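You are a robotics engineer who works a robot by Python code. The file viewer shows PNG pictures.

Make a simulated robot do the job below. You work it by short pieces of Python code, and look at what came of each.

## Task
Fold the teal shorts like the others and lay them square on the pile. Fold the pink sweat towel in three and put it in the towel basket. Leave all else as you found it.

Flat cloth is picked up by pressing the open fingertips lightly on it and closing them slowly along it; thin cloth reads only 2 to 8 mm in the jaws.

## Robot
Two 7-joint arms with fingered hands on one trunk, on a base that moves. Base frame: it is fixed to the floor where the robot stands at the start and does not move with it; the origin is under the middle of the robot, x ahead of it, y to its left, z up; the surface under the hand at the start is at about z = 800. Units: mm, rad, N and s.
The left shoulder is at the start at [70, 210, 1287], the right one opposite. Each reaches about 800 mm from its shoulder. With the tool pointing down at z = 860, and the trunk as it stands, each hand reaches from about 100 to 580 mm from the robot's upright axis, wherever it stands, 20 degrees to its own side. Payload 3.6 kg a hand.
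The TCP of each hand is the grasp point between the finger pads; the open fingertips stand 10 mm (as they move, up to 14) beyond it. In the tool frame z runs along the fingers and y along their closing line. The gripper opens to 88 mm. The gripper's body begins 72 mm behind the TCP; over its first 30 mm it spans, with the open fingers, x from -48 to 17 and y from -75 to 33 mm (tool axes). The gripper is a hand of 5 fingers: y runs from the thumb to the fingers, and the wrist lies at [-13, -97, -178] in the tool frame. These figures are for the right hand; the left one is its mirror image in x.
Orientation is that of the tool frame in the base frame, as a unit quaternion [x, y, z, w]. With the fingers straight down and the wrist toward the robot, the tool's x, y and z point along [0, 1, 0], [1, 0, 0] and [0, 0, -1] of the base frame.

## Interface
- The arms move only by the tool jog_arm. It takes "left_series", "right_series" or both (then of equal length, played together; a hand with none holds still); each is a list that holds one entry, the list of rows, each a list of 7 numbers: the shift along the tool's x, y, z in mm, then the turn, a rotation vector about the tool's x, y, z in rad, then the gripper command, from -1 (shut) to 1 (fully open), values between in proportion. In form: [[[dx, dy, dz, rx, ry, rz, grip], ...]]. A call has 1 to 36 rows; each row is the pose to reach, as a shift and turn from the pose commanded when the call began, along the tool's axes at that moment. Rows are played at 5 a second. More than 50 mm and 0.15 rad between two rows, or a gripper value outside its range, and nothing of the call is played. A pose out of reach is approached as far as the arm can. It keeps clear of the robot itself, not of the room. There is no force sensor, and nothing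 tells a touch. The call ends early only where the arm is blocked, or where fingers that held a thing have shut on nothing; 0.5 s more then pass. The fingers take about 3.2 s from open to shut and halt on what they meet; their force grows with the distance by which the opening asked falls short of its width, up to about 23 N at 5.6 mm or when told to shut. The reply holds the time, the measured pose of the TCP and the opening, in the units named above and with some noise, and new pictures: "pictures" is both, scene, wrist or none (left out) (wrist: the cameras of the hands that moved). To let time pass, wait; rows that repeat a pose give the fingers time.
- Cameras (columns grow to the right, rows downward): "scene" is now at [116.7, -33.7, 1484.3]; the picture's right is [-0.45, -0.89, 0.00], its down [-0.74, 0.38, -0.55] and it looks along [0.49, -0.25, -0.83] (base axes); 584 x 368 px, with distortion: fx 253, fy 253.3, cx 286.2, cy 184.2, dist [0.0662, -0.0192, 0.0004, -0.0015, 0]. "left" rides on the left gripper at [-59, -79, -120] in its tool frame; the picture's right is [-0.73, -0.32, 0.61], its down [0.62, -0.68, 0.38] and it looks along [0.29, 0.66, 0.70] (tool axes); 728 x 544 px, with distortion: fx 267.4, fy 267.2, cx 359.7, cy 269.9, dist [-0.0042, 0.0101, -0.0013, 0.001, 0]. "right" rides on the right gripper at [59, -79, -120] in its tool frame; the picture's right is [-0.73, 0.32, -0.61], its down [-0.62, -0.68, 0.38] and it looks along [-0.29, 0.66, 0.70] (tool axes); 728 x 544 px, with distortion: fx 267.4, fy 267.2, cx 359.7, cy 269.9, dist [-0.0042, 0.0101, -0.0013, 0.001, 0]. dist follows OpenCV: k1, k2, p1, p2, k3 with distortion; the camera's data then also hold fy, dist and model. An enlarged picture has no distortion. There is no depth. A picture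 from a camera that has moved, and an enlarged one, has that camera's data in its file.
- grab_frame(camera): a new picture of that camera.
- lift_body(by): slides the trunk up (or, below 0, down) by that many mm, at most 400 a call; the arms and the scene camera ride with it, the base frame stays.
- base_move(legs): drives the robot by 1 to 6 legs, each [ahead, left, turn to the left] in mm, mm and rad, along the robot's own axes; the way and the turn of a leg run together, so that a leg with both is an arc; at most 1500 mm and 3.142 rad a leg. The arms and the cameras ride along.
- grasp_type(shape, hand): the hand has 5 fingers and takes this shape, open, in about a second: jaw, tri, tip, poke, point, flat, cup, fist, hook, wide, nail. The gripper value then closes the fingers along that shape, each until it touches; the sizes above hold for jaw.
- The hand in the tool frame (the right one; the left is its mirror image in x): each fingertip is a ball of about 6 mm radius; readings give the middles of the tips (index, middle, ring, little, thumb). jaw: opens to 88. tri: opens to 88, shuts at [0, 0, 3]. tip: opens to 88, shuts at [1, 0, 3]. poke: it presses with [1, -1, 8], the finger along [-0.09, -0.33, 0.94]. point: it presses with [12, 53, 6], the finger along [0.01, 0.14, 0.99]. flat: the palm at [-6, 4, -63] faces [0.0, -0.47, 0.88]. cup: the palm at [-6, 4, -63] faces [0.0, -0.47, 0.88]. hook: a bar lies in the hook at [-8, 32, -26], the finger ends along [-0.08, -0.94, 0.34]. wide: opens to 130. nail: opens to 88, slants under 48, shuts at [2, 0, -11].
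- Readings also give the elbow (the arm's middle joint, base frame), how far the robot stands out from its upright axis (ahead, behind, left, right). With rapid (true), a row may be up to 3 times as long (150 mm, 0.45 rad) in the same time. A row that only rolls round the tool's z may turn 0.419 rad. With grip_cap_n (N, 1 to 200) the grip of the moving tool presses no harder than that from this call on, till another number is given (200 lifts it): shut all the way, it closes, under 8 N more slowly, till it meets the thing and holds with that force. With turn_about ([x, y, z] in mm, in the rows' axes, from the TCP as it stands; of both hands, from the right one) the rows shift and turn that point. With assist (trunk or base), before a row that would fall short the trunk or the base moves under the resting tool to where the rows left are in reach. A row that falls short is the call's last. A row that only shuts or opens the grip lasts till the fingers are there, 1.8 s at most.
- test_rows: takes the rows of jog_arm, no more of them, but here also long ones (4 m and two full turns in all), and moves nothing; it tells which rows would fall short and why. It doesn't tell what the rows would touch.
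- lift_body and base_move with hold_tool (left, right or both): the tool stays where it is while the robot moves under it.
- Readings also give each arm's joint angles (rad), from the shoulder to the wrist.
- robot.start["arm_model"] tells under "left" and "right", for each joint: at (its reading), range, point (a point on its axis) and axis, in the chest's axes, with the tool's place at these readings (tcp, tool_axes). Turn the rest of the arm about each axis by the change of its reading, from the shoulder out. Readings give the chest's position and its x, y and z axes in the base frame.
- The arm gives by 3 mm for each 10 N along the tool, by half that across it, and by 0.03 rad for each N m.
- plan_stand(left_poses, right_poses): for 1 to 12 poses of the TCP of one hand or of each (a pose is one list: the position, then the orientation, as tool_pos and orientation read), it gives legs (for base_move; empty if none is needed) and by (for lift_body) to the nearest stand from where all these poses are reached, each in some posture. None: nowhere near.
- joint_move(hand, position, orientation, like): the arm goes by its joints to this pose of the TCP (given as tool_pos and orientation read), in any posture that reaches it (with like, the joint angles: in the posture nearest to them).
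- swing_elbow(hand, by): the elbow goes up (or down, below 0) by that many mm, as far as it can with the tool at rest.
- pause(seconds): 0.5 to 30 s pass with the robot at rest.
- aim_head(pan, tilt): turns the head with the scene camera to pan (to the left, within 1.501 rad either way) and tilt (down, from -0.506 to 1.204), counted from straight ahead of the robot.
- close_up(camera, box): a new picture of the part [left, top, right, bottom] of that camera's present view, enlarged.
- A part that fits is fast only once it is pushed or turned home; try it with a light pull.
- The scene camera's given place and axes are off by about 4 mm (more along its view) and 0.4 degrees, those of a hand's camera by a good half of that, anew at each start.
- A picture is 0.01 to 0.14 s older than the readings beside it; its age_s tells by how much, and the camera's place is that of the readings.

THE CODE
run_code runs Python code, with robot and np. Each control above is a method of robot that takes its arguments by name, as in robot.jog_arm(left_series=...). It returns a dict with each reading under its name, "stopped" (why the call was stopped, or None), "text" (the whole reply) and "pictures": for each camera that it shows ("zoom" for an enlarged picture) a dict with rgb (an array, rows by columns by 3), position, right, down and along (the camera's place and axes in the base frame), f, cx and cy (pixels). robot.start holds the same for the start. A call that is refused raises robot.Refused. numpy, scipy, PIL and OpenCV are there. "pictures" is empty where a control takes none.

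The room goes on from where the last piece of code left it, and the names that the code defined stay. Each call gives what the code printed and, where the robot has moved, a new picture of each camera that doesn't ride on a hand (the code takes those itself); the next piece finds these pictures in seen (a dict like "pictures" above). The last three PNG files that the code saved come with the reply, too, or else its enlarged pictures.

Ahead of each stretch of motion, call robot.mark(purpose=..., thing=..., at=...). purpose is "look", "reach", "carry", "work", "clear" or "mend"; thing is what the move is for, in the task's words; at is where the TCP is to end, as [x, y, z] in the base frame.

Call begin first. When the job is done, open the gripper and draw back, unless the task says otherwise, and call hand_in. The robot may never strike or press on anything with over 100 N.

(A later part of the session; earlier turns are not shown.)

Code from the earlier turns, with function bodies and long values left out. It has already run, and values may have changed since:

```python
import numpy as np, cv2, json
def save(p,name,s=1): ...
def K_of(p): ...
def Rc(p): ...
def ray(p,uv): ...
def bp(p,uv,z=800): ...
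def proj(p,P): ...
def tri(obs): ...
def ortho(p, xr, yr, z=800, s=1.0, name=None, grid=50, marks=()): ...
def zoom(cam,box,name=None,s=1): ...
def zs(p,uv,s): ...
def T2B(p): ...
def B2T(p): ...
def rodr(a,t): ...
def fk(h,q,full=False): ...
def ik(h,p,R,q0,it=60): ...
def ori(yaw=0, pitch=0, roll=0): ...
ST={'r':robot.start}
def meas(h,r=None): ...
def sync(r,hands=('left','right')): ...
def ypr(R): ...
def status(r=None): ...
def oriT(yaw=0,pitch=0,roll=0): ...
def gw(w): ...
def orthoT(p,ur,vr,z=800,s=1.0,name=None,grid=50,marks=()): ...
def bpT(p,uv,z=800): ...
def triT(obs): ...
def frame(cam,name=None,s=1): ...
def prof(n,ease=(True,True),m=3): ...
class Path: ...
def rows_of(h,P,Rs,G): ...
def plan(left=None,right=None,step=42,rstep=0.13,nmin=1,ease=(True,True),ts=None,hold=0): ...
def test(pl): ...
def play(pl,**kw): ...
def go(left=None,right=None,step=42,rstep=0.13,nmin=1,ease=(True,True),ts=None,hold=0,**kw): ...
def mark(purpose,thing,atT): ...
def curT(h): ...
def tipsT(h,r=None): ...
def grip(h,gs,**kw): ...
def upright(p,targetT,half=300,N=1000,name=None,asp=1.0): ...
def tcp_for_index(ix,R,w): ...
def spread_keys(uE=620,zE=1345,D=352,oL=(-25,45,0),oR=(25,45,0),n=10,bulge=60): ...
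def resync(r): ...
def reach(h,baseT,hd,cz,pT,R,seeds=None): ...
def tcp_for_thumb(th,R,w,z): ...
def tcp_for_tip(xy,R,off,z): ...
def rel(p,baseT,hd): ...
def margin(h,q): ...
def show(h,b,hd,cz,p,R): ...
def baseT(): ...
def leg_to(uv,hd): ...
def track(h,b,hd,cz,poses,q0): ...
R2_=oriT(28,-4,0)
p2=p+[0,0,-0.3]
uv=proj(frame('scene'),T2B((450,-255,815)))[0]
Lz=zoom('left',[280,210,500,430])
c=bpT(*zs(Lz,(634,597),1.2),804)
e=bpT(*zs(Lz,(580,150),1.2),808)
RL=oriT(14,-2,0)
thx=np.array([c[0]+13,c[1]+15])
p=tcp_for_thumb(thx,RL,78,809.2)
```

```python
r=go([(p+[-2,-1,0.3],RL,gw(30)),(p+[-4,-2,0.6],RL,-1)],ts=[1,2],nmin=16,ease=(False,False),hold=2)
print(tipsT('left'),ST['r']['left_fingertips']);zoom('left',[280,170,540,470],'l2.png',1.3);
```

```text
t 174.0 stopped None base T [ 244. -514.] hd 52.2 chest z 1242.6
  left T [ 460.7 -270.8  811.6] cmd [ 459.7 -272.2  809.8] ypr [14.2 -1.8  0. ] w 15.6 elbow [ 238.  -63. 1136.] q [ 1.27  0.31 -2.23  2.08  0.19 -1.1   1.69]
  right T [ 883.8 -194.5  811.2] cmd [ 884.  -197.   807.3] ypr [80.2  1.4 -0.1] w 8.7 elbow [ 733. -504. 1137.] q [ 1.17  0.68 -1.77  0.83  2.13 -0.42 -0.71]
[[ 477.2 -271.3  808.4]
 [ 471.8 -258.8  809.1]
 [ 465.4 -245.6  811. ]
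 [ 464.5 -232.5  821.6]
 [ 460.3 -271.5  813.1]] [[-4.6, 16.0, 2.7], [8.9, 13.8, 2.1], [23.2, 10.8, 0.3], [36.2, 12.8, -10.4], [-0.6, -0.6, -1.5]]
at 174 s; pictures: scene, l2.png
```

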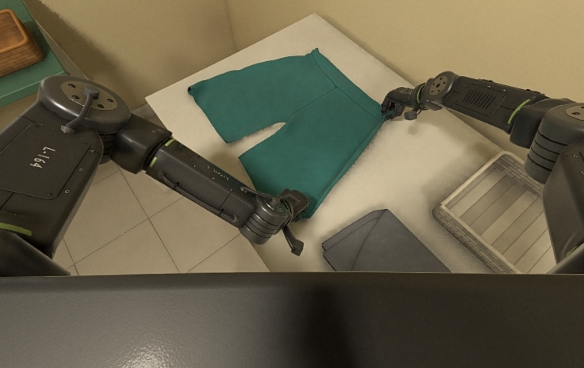

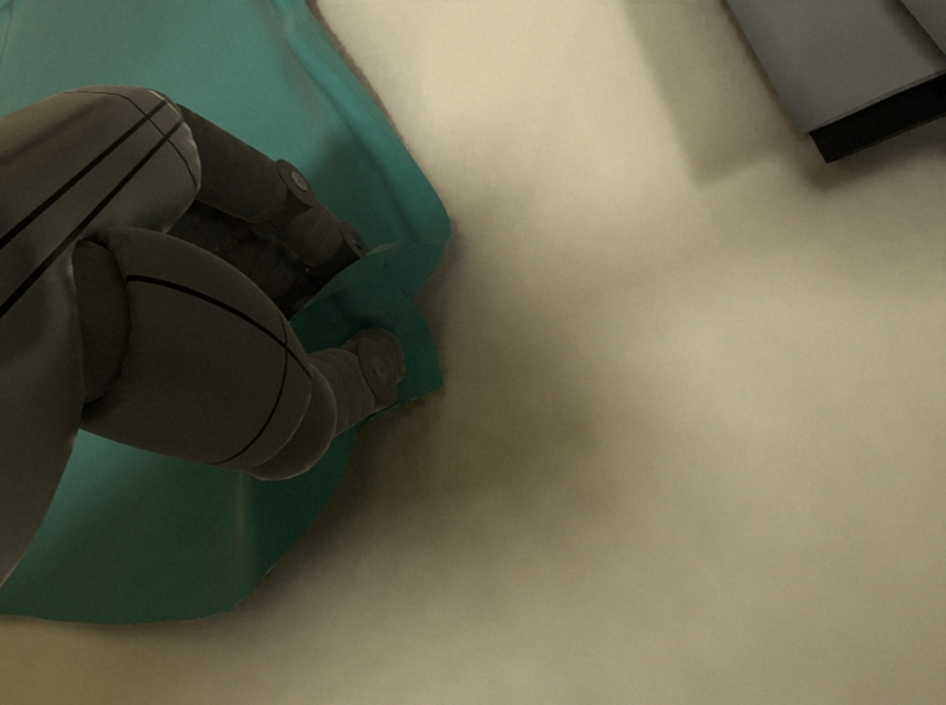

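```python
mark('work','teal shorts',(478,-150,930))
pl=plan([((466,-255,835),oriT(14,-1,-4)),((474,-205,885),oriT(15,0,-14)),((478,-150,930),oriT(16,0,-25))],[((884,-192,822),oriT(80,2)),((884,-176,845),oriT(80,4)),((884,-158,864),oriT(80,6))],step=22,ts=[1,2.2,3.4]);t=test(pl)
if 'every row' in t['text']:
    r=play(pl);status(r)
    frame('scene','s.png',2);frame('left','l.png');frame('right','r.png');
```

```text
14 rows: every row is in reach
left fingertips at the last pose, as now bent (base frame): [[452.0, -252.0, 929.0], [449.0, -239.0, 924.0], [445.0, -226.0, 920.0], [446.0, -210.0, 923.0], [435.0, -248.0, 931.0]]
right fingertips at the last pose, as now bent (base frame): [[829.0, -330.0, 862.0], [842.0, -337.0, 863.0], [853.0, -345.0, 865.0], [864.0, -349.0, 876.0], [827.0, -345.0, 864.0]]
t 177.9 stopped None base T [ 244. -514.] hd 52.2 chest z 1242.9
  left T [ 477.7 -148.9  929.5] cmd [ 478. -150.  930.] ypr [ 15.9  -0.  -24.7] w 14.4 elbow [ 139.  -22. 1266.] q [ 1.74  0.68 -2.33  2.03  0.67 -0.23  1.51]
  right T [ 884.  -157.1  863.4] cmd [ 884. -158.  864.] ypr [80.2  5.9 -0.3] w 6.1 elbow [ 740. -501. 1161.] q [ 1.27  0.69 -1.78  0.91  2.06 -0.41 -0.59]
at 179 s; pictures: scene, s.png, l.png, r.png
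```

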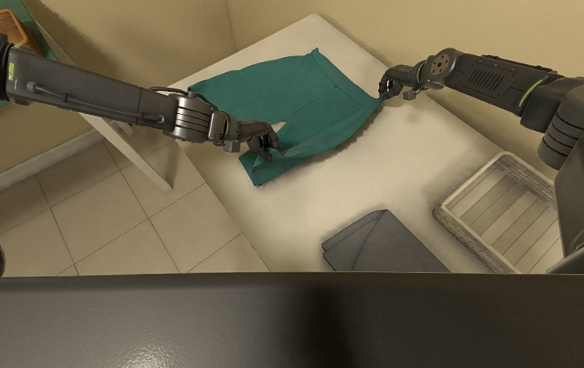

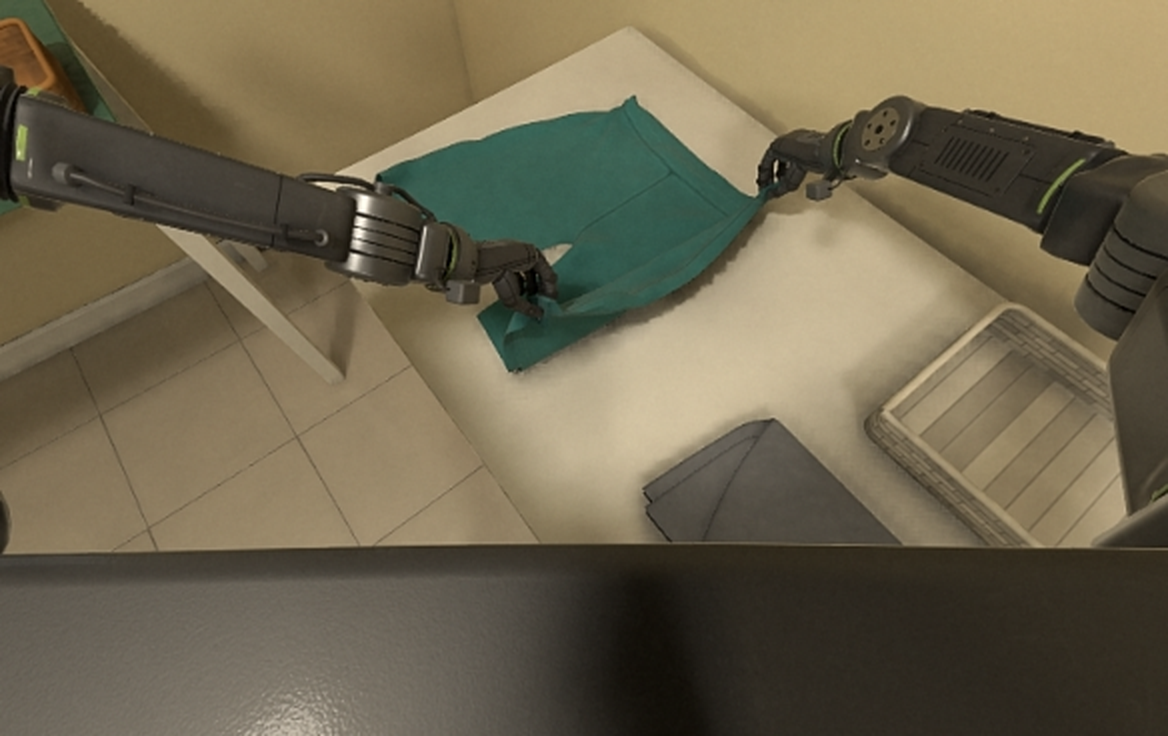

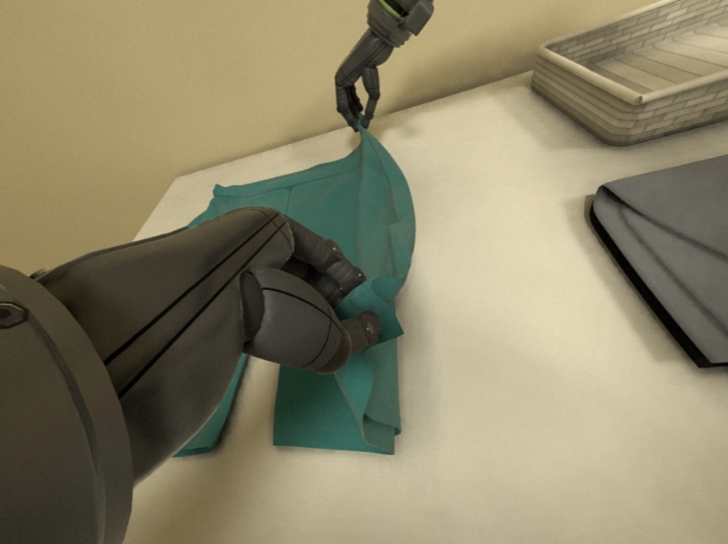

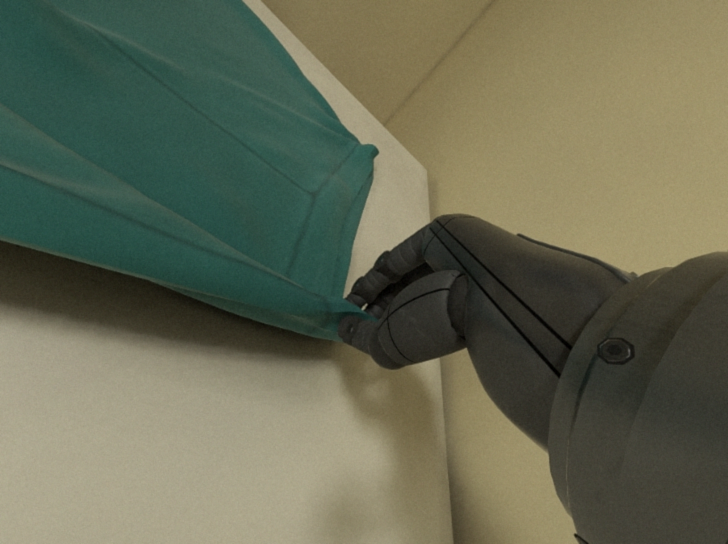

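```python
zoom('left',[260,100,480,470],'l.png',1.6);zoom('scene',[220,60,410,200],'s.png',2.2);
```

```text
at 179 s; pictures: l.png, s.png
```

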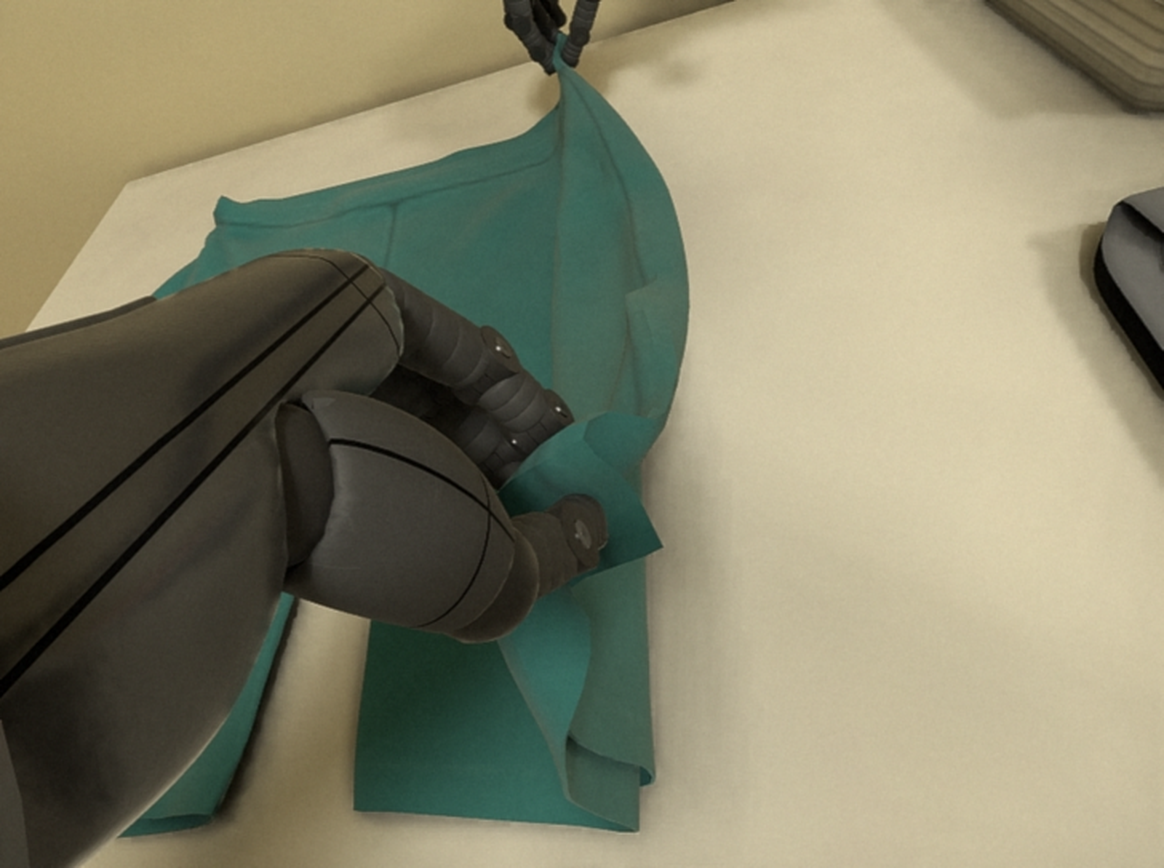

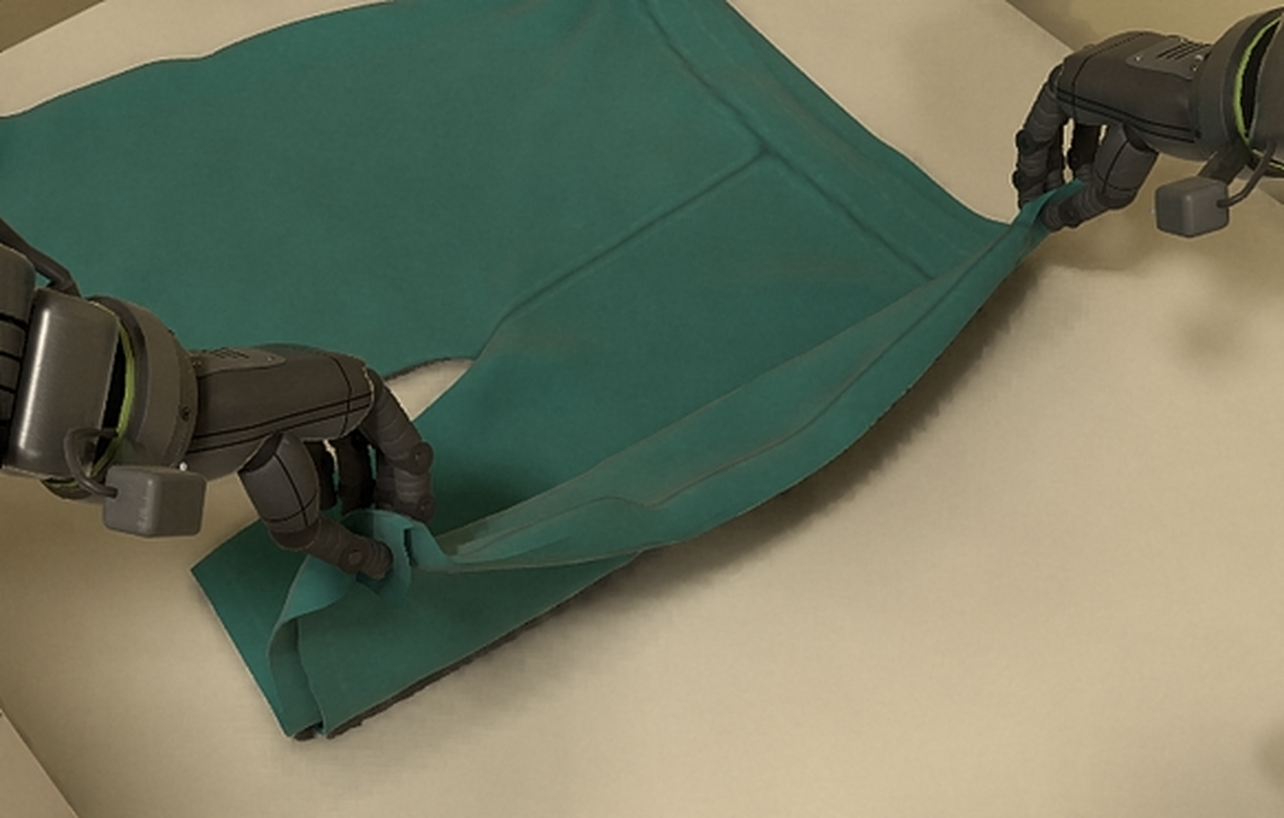

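```python
mark('work','teal shorts',(478,170,930))
b,h=baseT();leg=leg_to((b[0]-1,b[1]+312),h);print(leg)
r=robot.base_move(legs=[leg]);resync(r)
S=frame('scene','s.png',2);frame('left','l.png');frame('right','r.png');
```

```text
[245.8412484886374, 192.11215615246223, 0.0]
t 181.1 stopped None base T [ 247. -197.] hd 52.4 chest z 1242.9
  left T [477.4 166.  928.4] cmd [477.4 166.  928.4] ypr [ 16.1  -0.2 -25.3] w 14.4 elbow [ 139.  292. 1266.] q [ 1.74  0.67 -2.34  2.02  0.68 -0.22  1.51]
  right T [882.9 159.5 863. ] cmd [882.9 159.5 863. ] ypr [80.4  5.8 -0.2] w 6.1 elbow [ 740. -186. 1161.] q [ 1.27  0.69 -1.78  0.91  2.06 -0.41 -0.59]
at 181 s; pictures: scene, s.png, l.png, r.png
```

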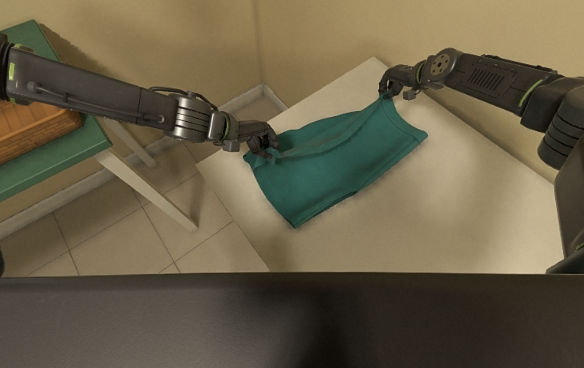

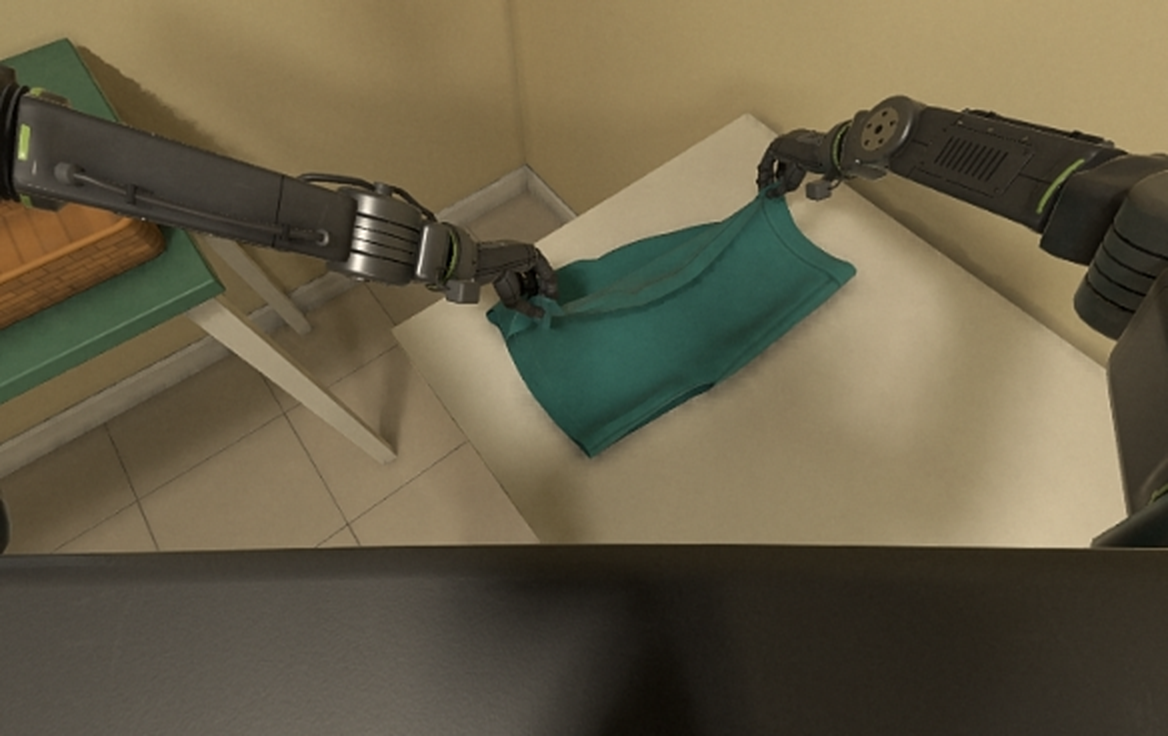

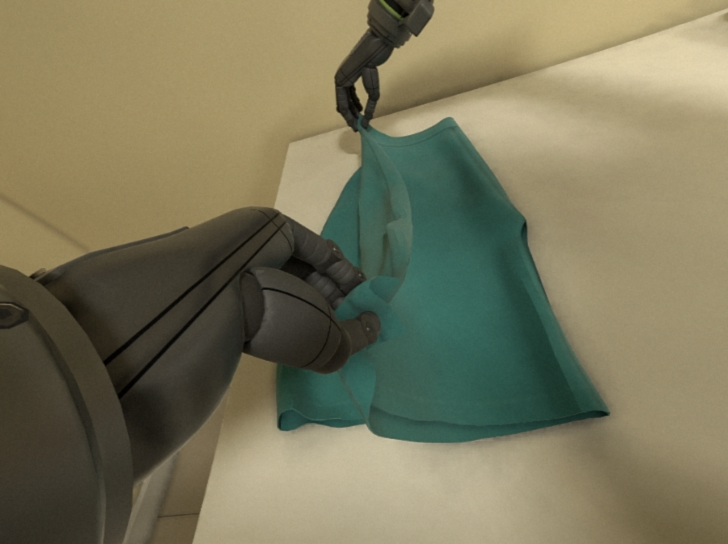

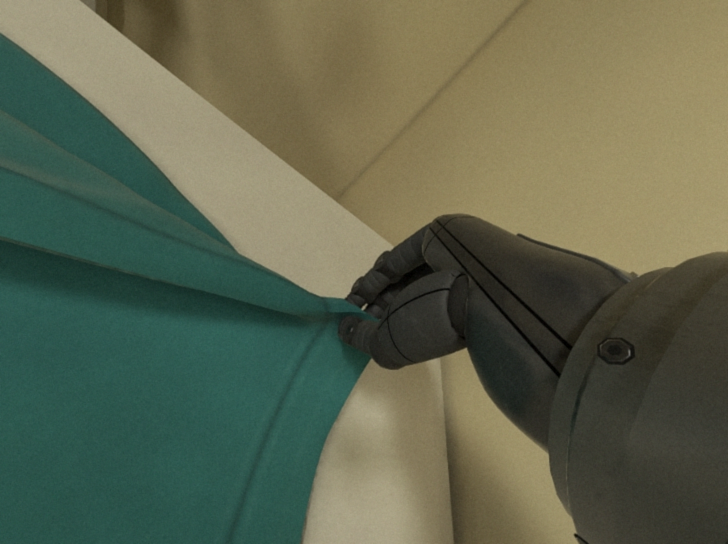

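```python
Zs=zoom('scene',[225,65,445,245]);orthoT(Zs,(380,980),(-120,350),z=808,s=1.7,name='o.png');
Lw=frame('left');orthoT(Lw,(380,980),(-120,350),z=808,s=1.7,name='o2.png');
```

```text
at 181 s; pictures: o.png, o2.png
```

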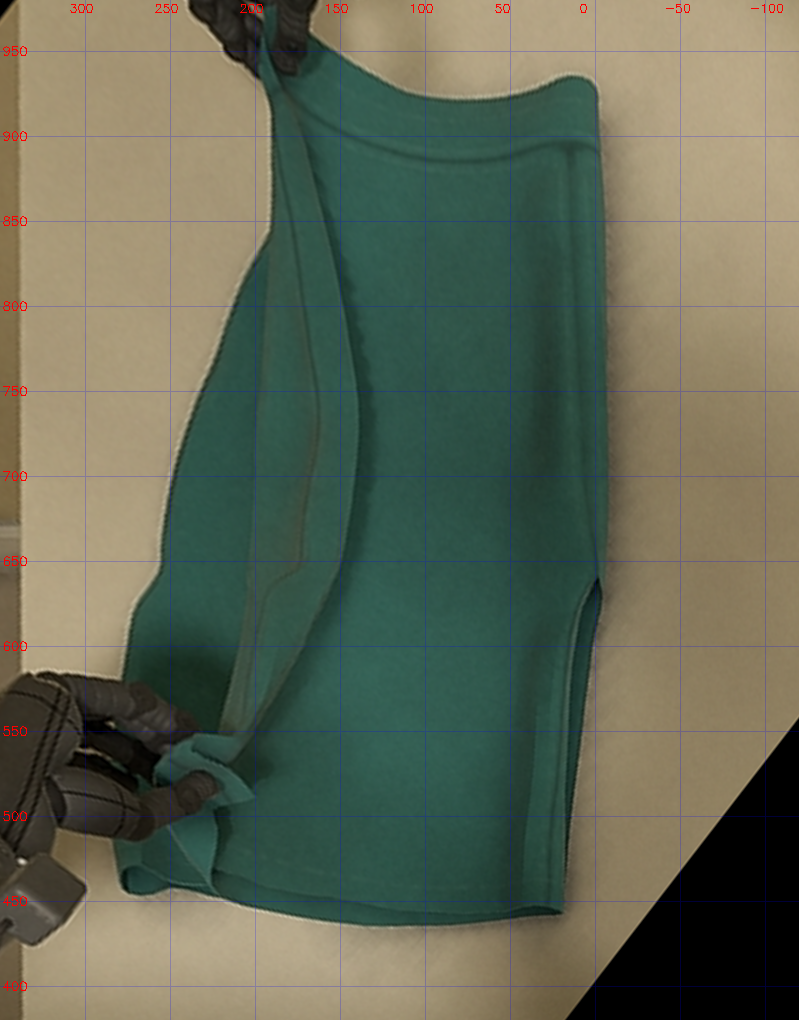

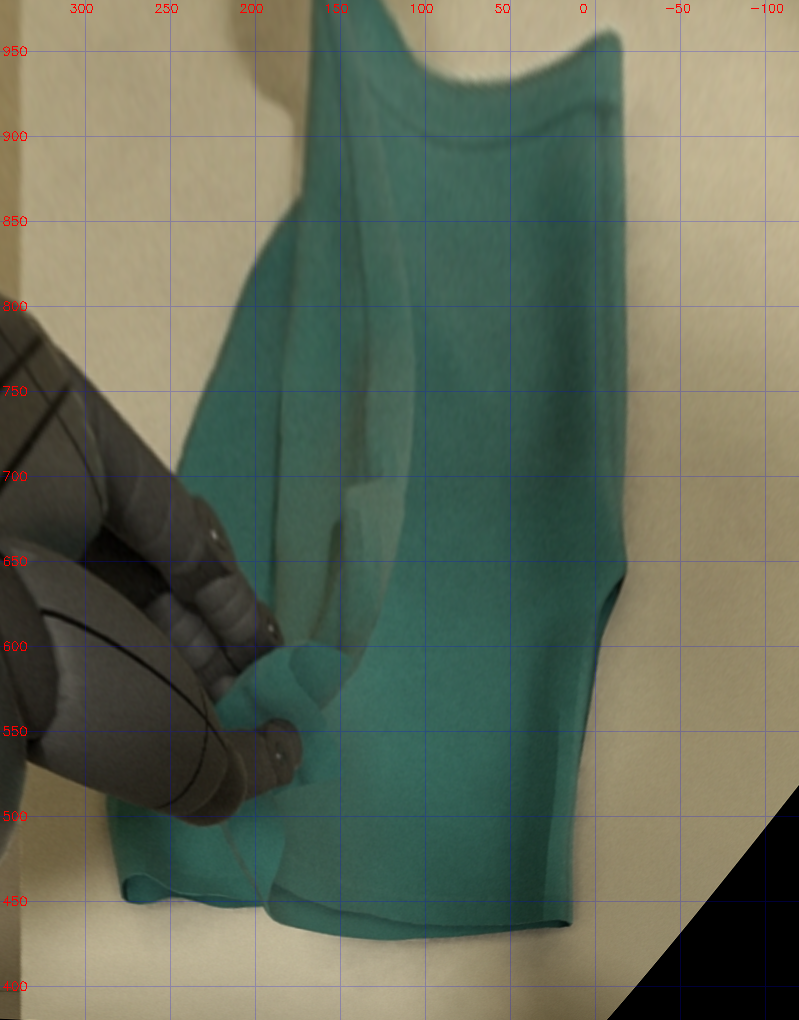

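```python
mark('work','teal shorts',(482,256,838))
pl=plan([((480,215,895),oriT(18,0,-48)),((482,256,840),oriT(20,0,-68))],[((886,168,850),oriT(80,4)),((888,176,836),oriT(80,2))],step=30,rstep=0.14,ts=[1,2]);t=test(pl)
if 'every row' in t['text']:
    r=play(pl);status(r);print(tipsT('left'))
    S=frame('scene');Zs=zoom('scene',[215,65,445,245],'s.png',2.2);frame('left','l.png');frame('right','r.png');
```

```text
9 rows: every row is in reach
left fingertips at the last pose, as now bent (base frame): [[540.0, 145.0, 845.0], [539.0, 150.0, 830.0], [534.0, 156.0, 819.0], [534.0, 171.0, 811.0], [524.0, 147.0, 842.0]]
right fingertips at the last pose, as now bent (base frame): [[903.0, -8.0, 834.0], [916.0, -14.0, 834.0], [927.0, -23.0, 837.0], [940.0, -27.0, 848.0], [902.0, -21.0, 836.0]]
t 184.5 stopped None base T [ 247. -197.] hd 52.4 chest z 1243.8
  left T [482.5 256.  840.4] cmd [482. 256. 840.] ypr [ 19.7   0.3 -67.7] w 14.4 elbow [ 181.  260. 1118.] q [ 1.18  0.48 -2.26  0.89  0.52  1.02  2.03]
  right T [887.7 175.1 836.7] cmd [888. 176. 836.] ypr [80.2  2.1  0.1] w 6.1 elbow [ 710. -137. 1135.] q [ 1.19  0.49 -1.68  0.56  2.14 -0.55 -0.77]
[[497.1 256.7 843.8]
 [495.6 262.8 831. ]
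 [489.  268.  819.7]
 [486.4 280.9 810.7]
 [481.6 256.9 841.5]]
at 185 s; pictures: scene, s.png, l.png, r.png
```

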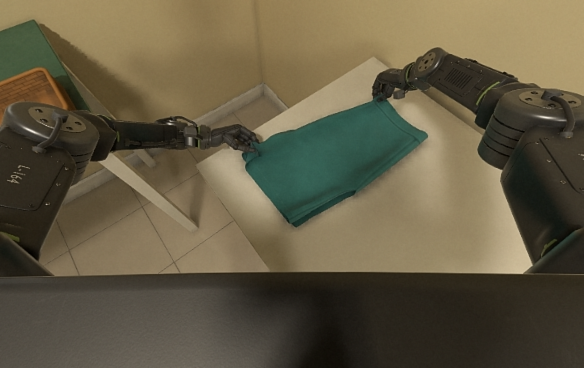

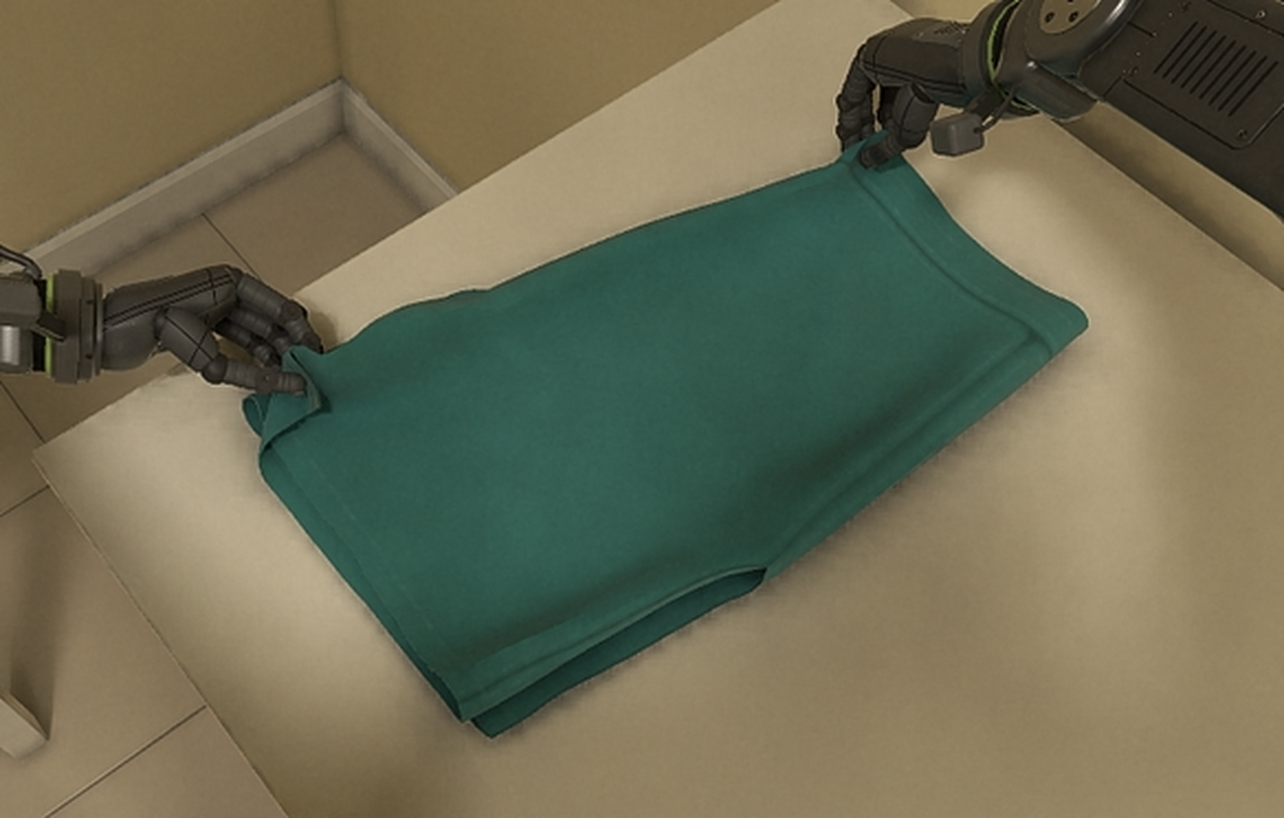

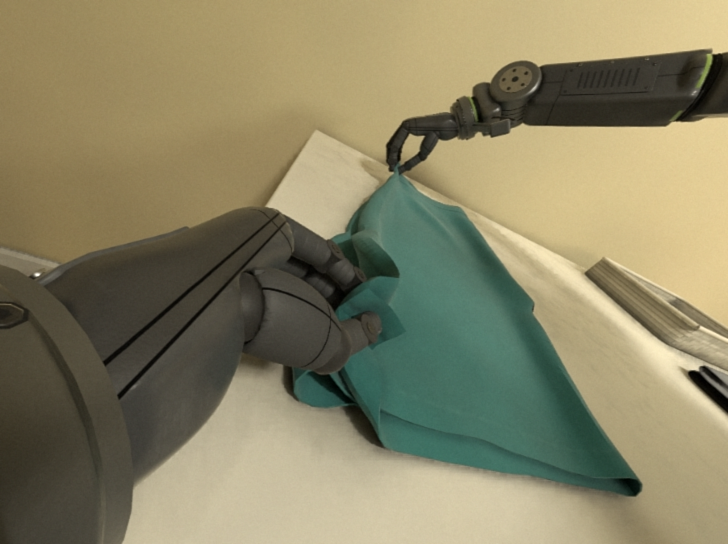

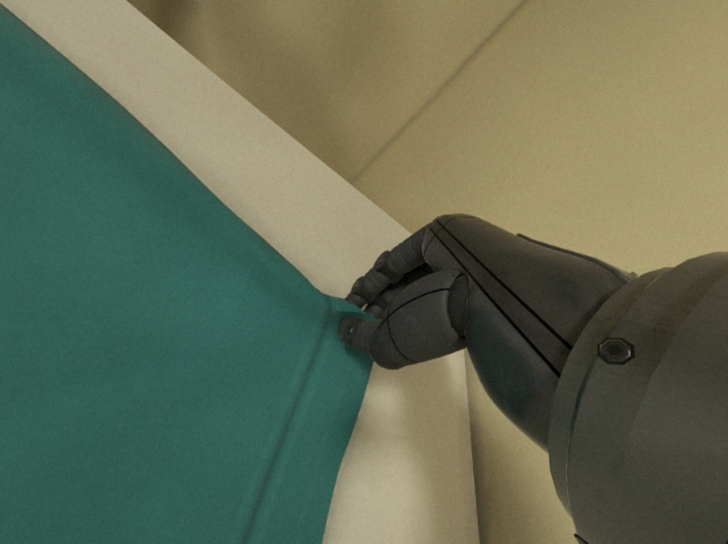

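```python
mark('clear','teal shorts',(470,300,920))
pl=plan([((478,258,843),None,gw(30)),((472,268,848),oriT(20,0,-64),gw(56)),((466,305,872),oriT(15,0,-50),gw(66)),((470,290,930),oriT(10,0,-25),gw(72))],[((888,177,837),None,gw(24)),((888,180,840),None,gw(42)),((885,182,872),oriT(78,3),gw(50)),((850,140,925),oriT(62,4),gw(60))],step=30,ts=[3,7,10.5,14],nmin=15,ease=(False,True));t=test(pl)
if 'every row' in t['text']:
    r=play(pl);status(r)
    S=frame('scene');Zs=zoom('scene',[215,65,445,245],'s.png',2.2);orthoT(Zs,(380,980),(-120,350),z=808,s=1.7,name='o.png');frame('right','r.png',1.4);
```

```text
16 rows: every row is in reach
left fingertips at the last pose, as now bent (base frame): [[535.0, 177.0, 931.0], [535.0, 190.0, 925.0], [532.0, 203.0, 921.0], [534.0, 219.0, 925.0], [520.0, 182.0, 932.0]]
right fingertips at the last pose, as now bent (base frame): [[862.0, -35.0, 924.0], [872.0, -45.0, 923.0], [880.0, -57.0, 926.0], [890.0, -65.0, 937.0], [856.0, -47.0, 925.0]]
t 188.9 stopped None base T [ 247. -197.] hd 52.4 chest z 1243.2
  left T [470.2 289.5 930.9] cmd [470. 290. 930.] ypr [ 10.    0.3 -25. ] w 73.0 elbow [ 139.  291. 1274.] q [ 1.78  0.66 -2.42  1.57 -0.2   0.36  2.3 ]
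  right T [849.6 139.1 926. ] cmd [850. 140. 925.] ypr [62.   4.  -0.1] w 60.8 elbow [ 758. -215. 1243.] q [ 1.64  0.81 -2.17  1.44  1.04 -0.45  0.93]
at 189 s; pictures: scene, s.png, o.png, r.png
```

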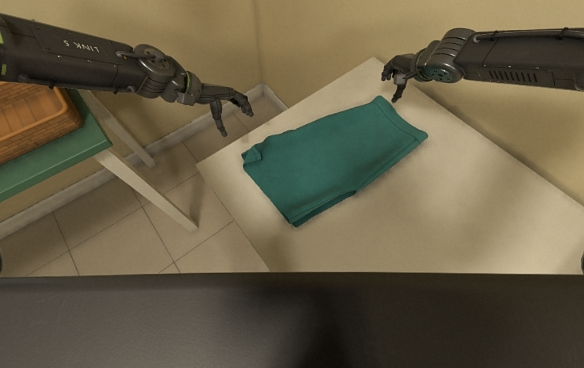

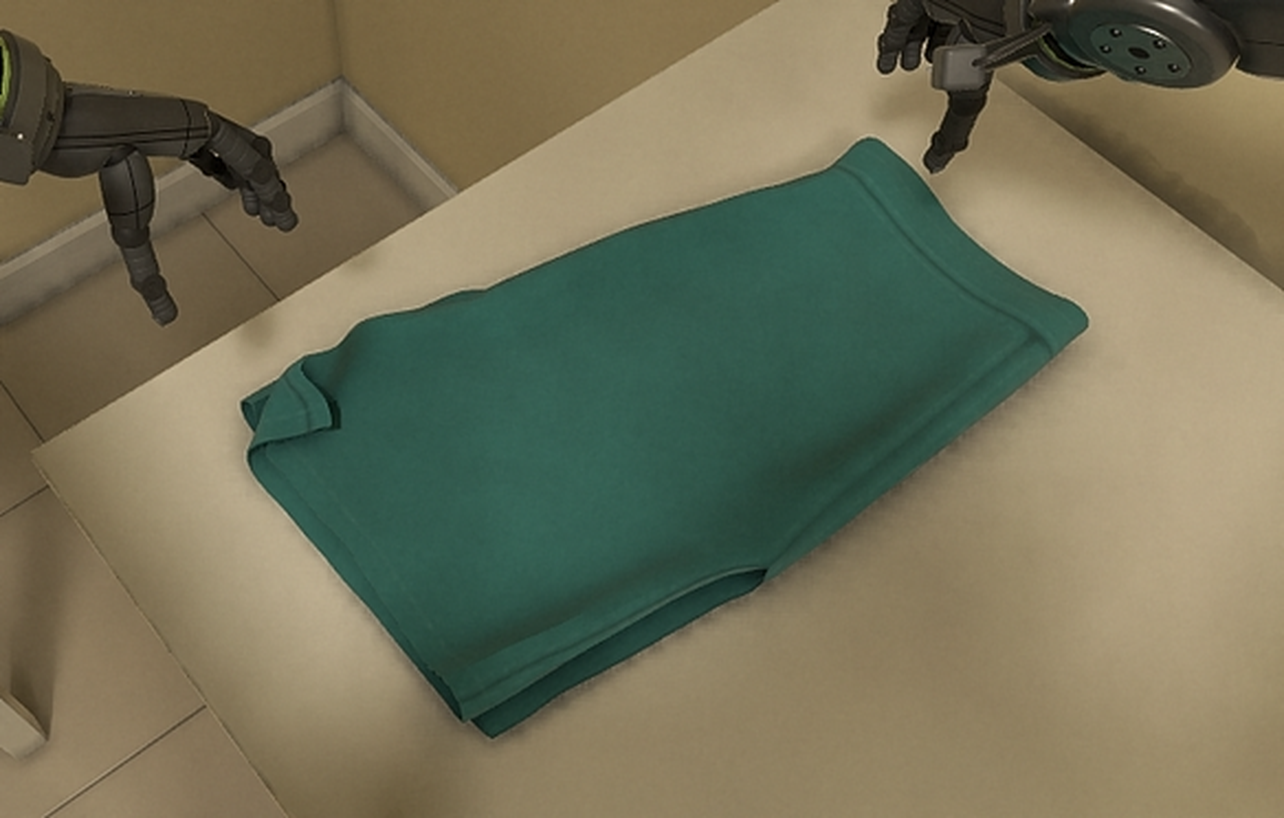

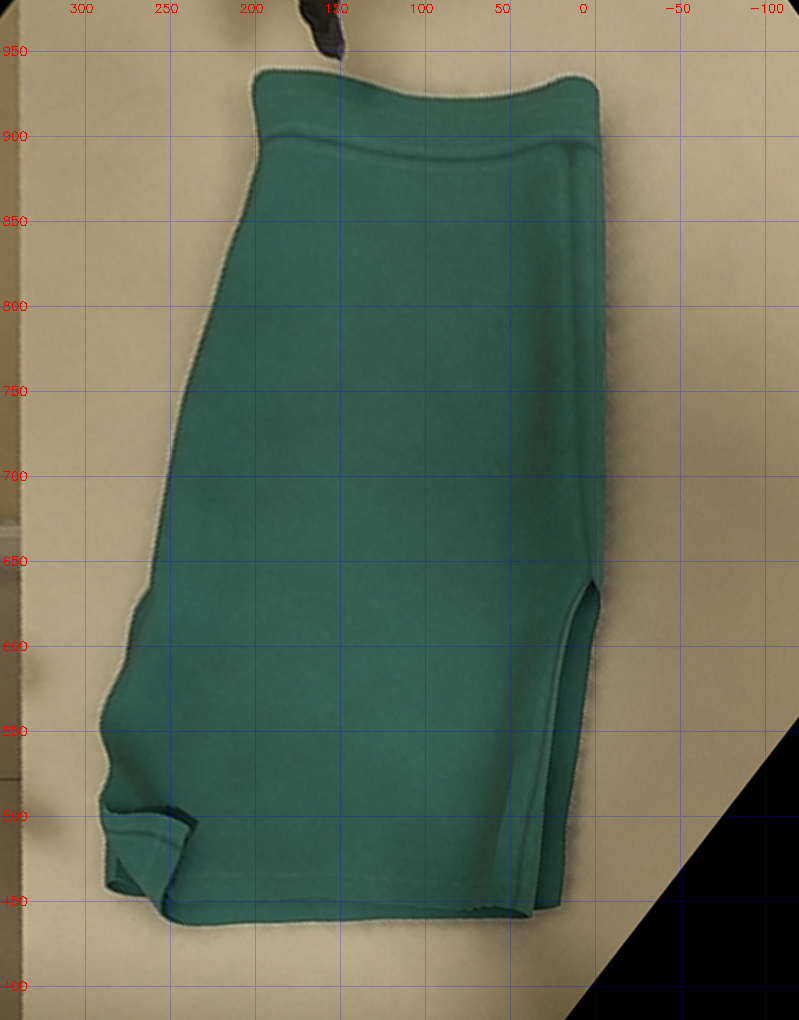

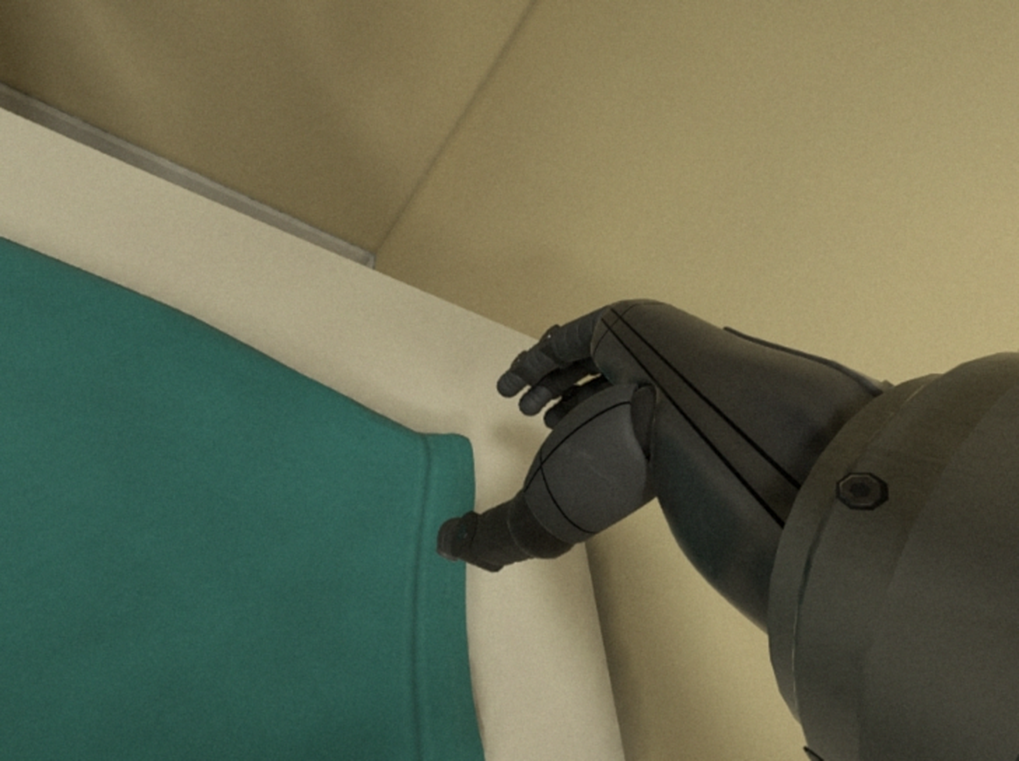

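```python
Lw=frame('left');uv=proj(Lw,T2B((480,255,820)))[0];print(uv)
Ld=zoom('left',[uv[0]-90,uv[1]-80,uv[0]+90,min(544,uv[1]+80)],'l.png',1.4)
Sd=zoom('scene',[230,130,290,180],'s.png',2)
```

```text
[429.66108267 359.20246288]
at 189 s; pictures: l.png, s.png
```

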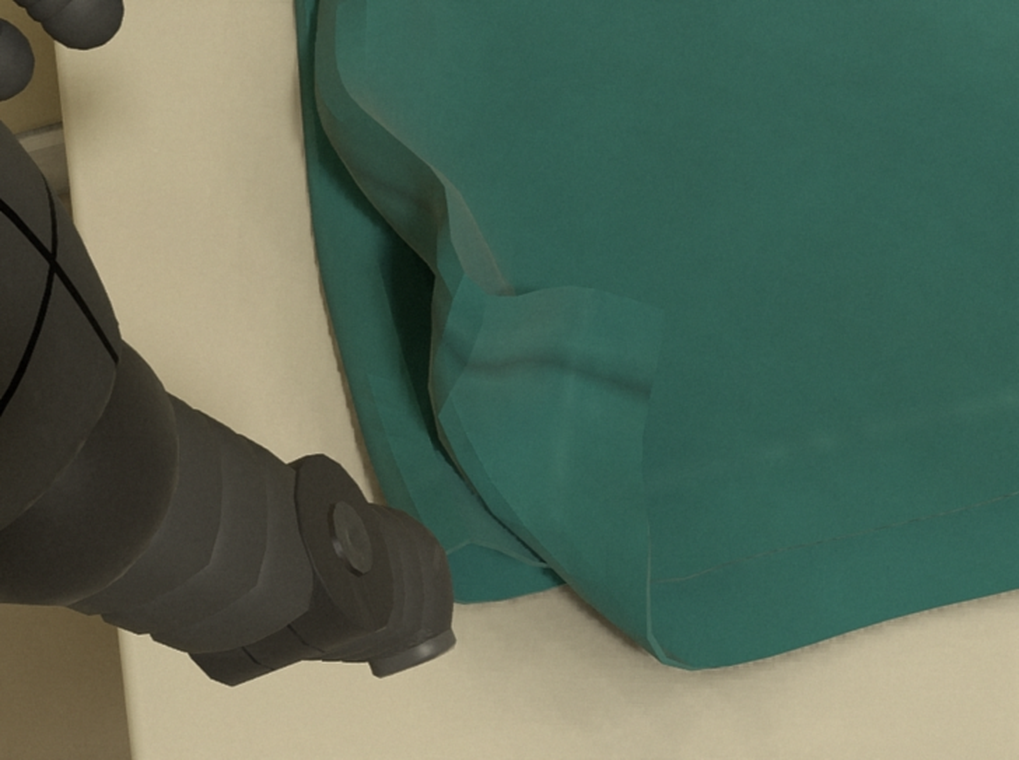

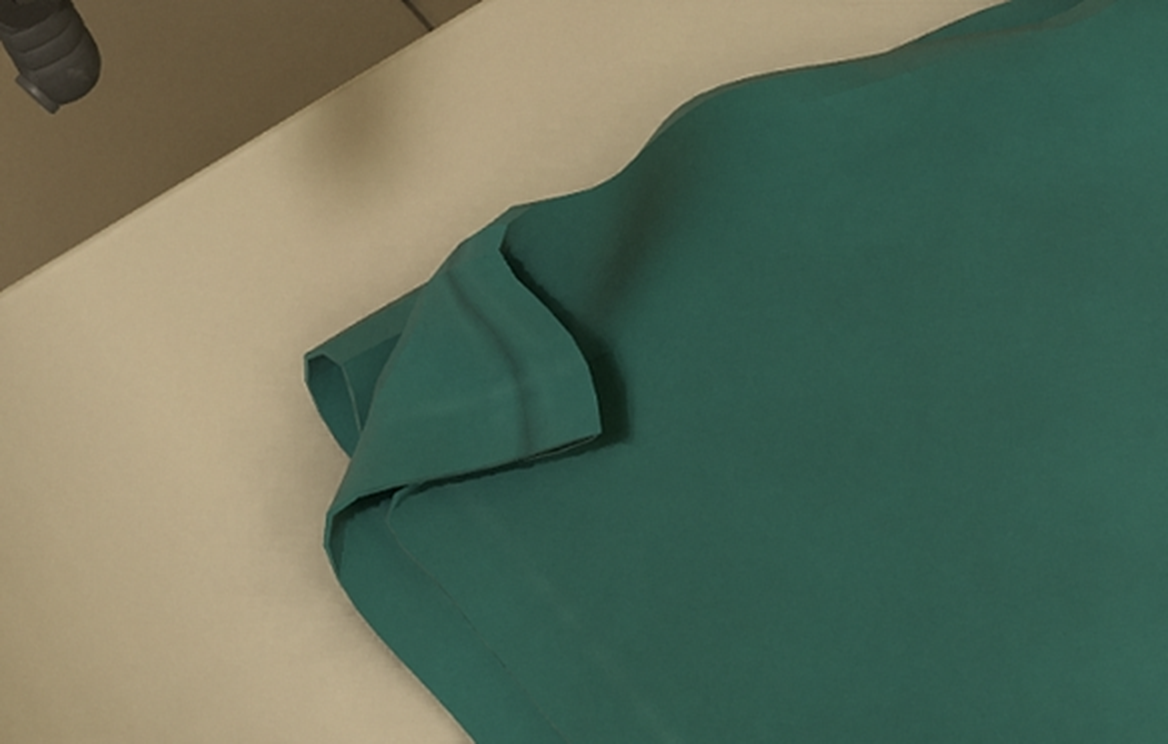

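```python
print('tip',triT([zs(Ld,(663,311),1.4),zs(Sd,(601,433),2)]))
print('seam end',triT([zs(Ld,(648,393),1.4),zs(Sd,(526,455),2)]))
print('edge mid',triT([zs(Ld,(570,286),1.4),zs(Sd,(575,340),2)]))
print('top',triT([zs(Ld,(462,277),1.4),zs(Sd,(500,248),2)]))
print('hem fold',triT([zs(Ld,(655,645),1.4),zs(Sd,(327,530),2)]))
```

```text
tip (array([485.3, 226. , 828.5]), [2.6, 2.6])
seam end (array([473.1, 233.3, 823.9]), [2.4, 2.4])
edge mid (array([491.2, 241.2, 835.8]), [2.5, 2.5])
top (array([490.4, 259.8, 847.7]), [0.4, 0.4])
hem fold (array([435.7, 246.7, 817.5]), [2.6, 2.6])
at 189 s; pictures: none, as the robot has not moved
```

```python
Rk=oriT(-35,7,0)
def tcp_ix(ix,R,w,h='left'): return np.array(ix,float)-B2T(R@np.array([-5 if h=='left' else 5,w/2+6,2.5]))
K=[(tcp_ix((510,200,880),Rk,86),Rk,gw(86)),(tcp_ix((506,206,819),Rk,86),Rk,gw(86)),(tcp_ix((482,228,820),Rk,86),Rk),(tcp_ix((460,255,834),Rk,86),Rk),(tcp_ix((432,290,834),Rk,86),Rk),(tcp_ix((415,312,850),Rk,86),Rk),((440,290,925),oriT(-25,5,0),gw(76))]
pl=plan(K,step=26,ts=[5,8.5,10.5,12.5,14.5,16,19]);t=test(pl)
if 'every row' in t['text']:
    mark('mend','teal shorts',K[4][0])
    r=play(pl);status(r)
    S=frame('scene');Zs=zoom('scene',[215,65,445,245],'s.png',2.2);orthoT(Zs,(380,980),(-120,350),z=808,s=1.7,name='o.png');
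```

```text
39 rows: every row is in reach
left fingertips at the last pose, as now bent (base frame): [[521.0, 160.0, 925.0], [530.0, 171.0, 926.0], [539.0, 183.0, 929.0], [547.0, 192.0, 943.0], [459.0, 214.0, 919.0]]
t 197.6 stopped None base T [ 247. -197.] hd 52.4 chest z 1243.2
  left T [440.3 289.7 926. ] cmd [440. 290. 925.] ypr [-25.2   5.1   0.2] w 76.8 elbow [ 105.  292. 1261.] q [ 1.73  0.79 -2.29  1.66 -0.61  0.46  1.88]
  right T [848.9 138.9 926. ] cmd [850. 140. 925.] ypr [62.   4.  -0.1] w 60.8 elbow [ 759. -216. 1243.] q [ 1.64  0.81 -2.17  1.44  1.04 -0.45  0.93]
at 198 s; pictures: scene, s.png, o.png
```

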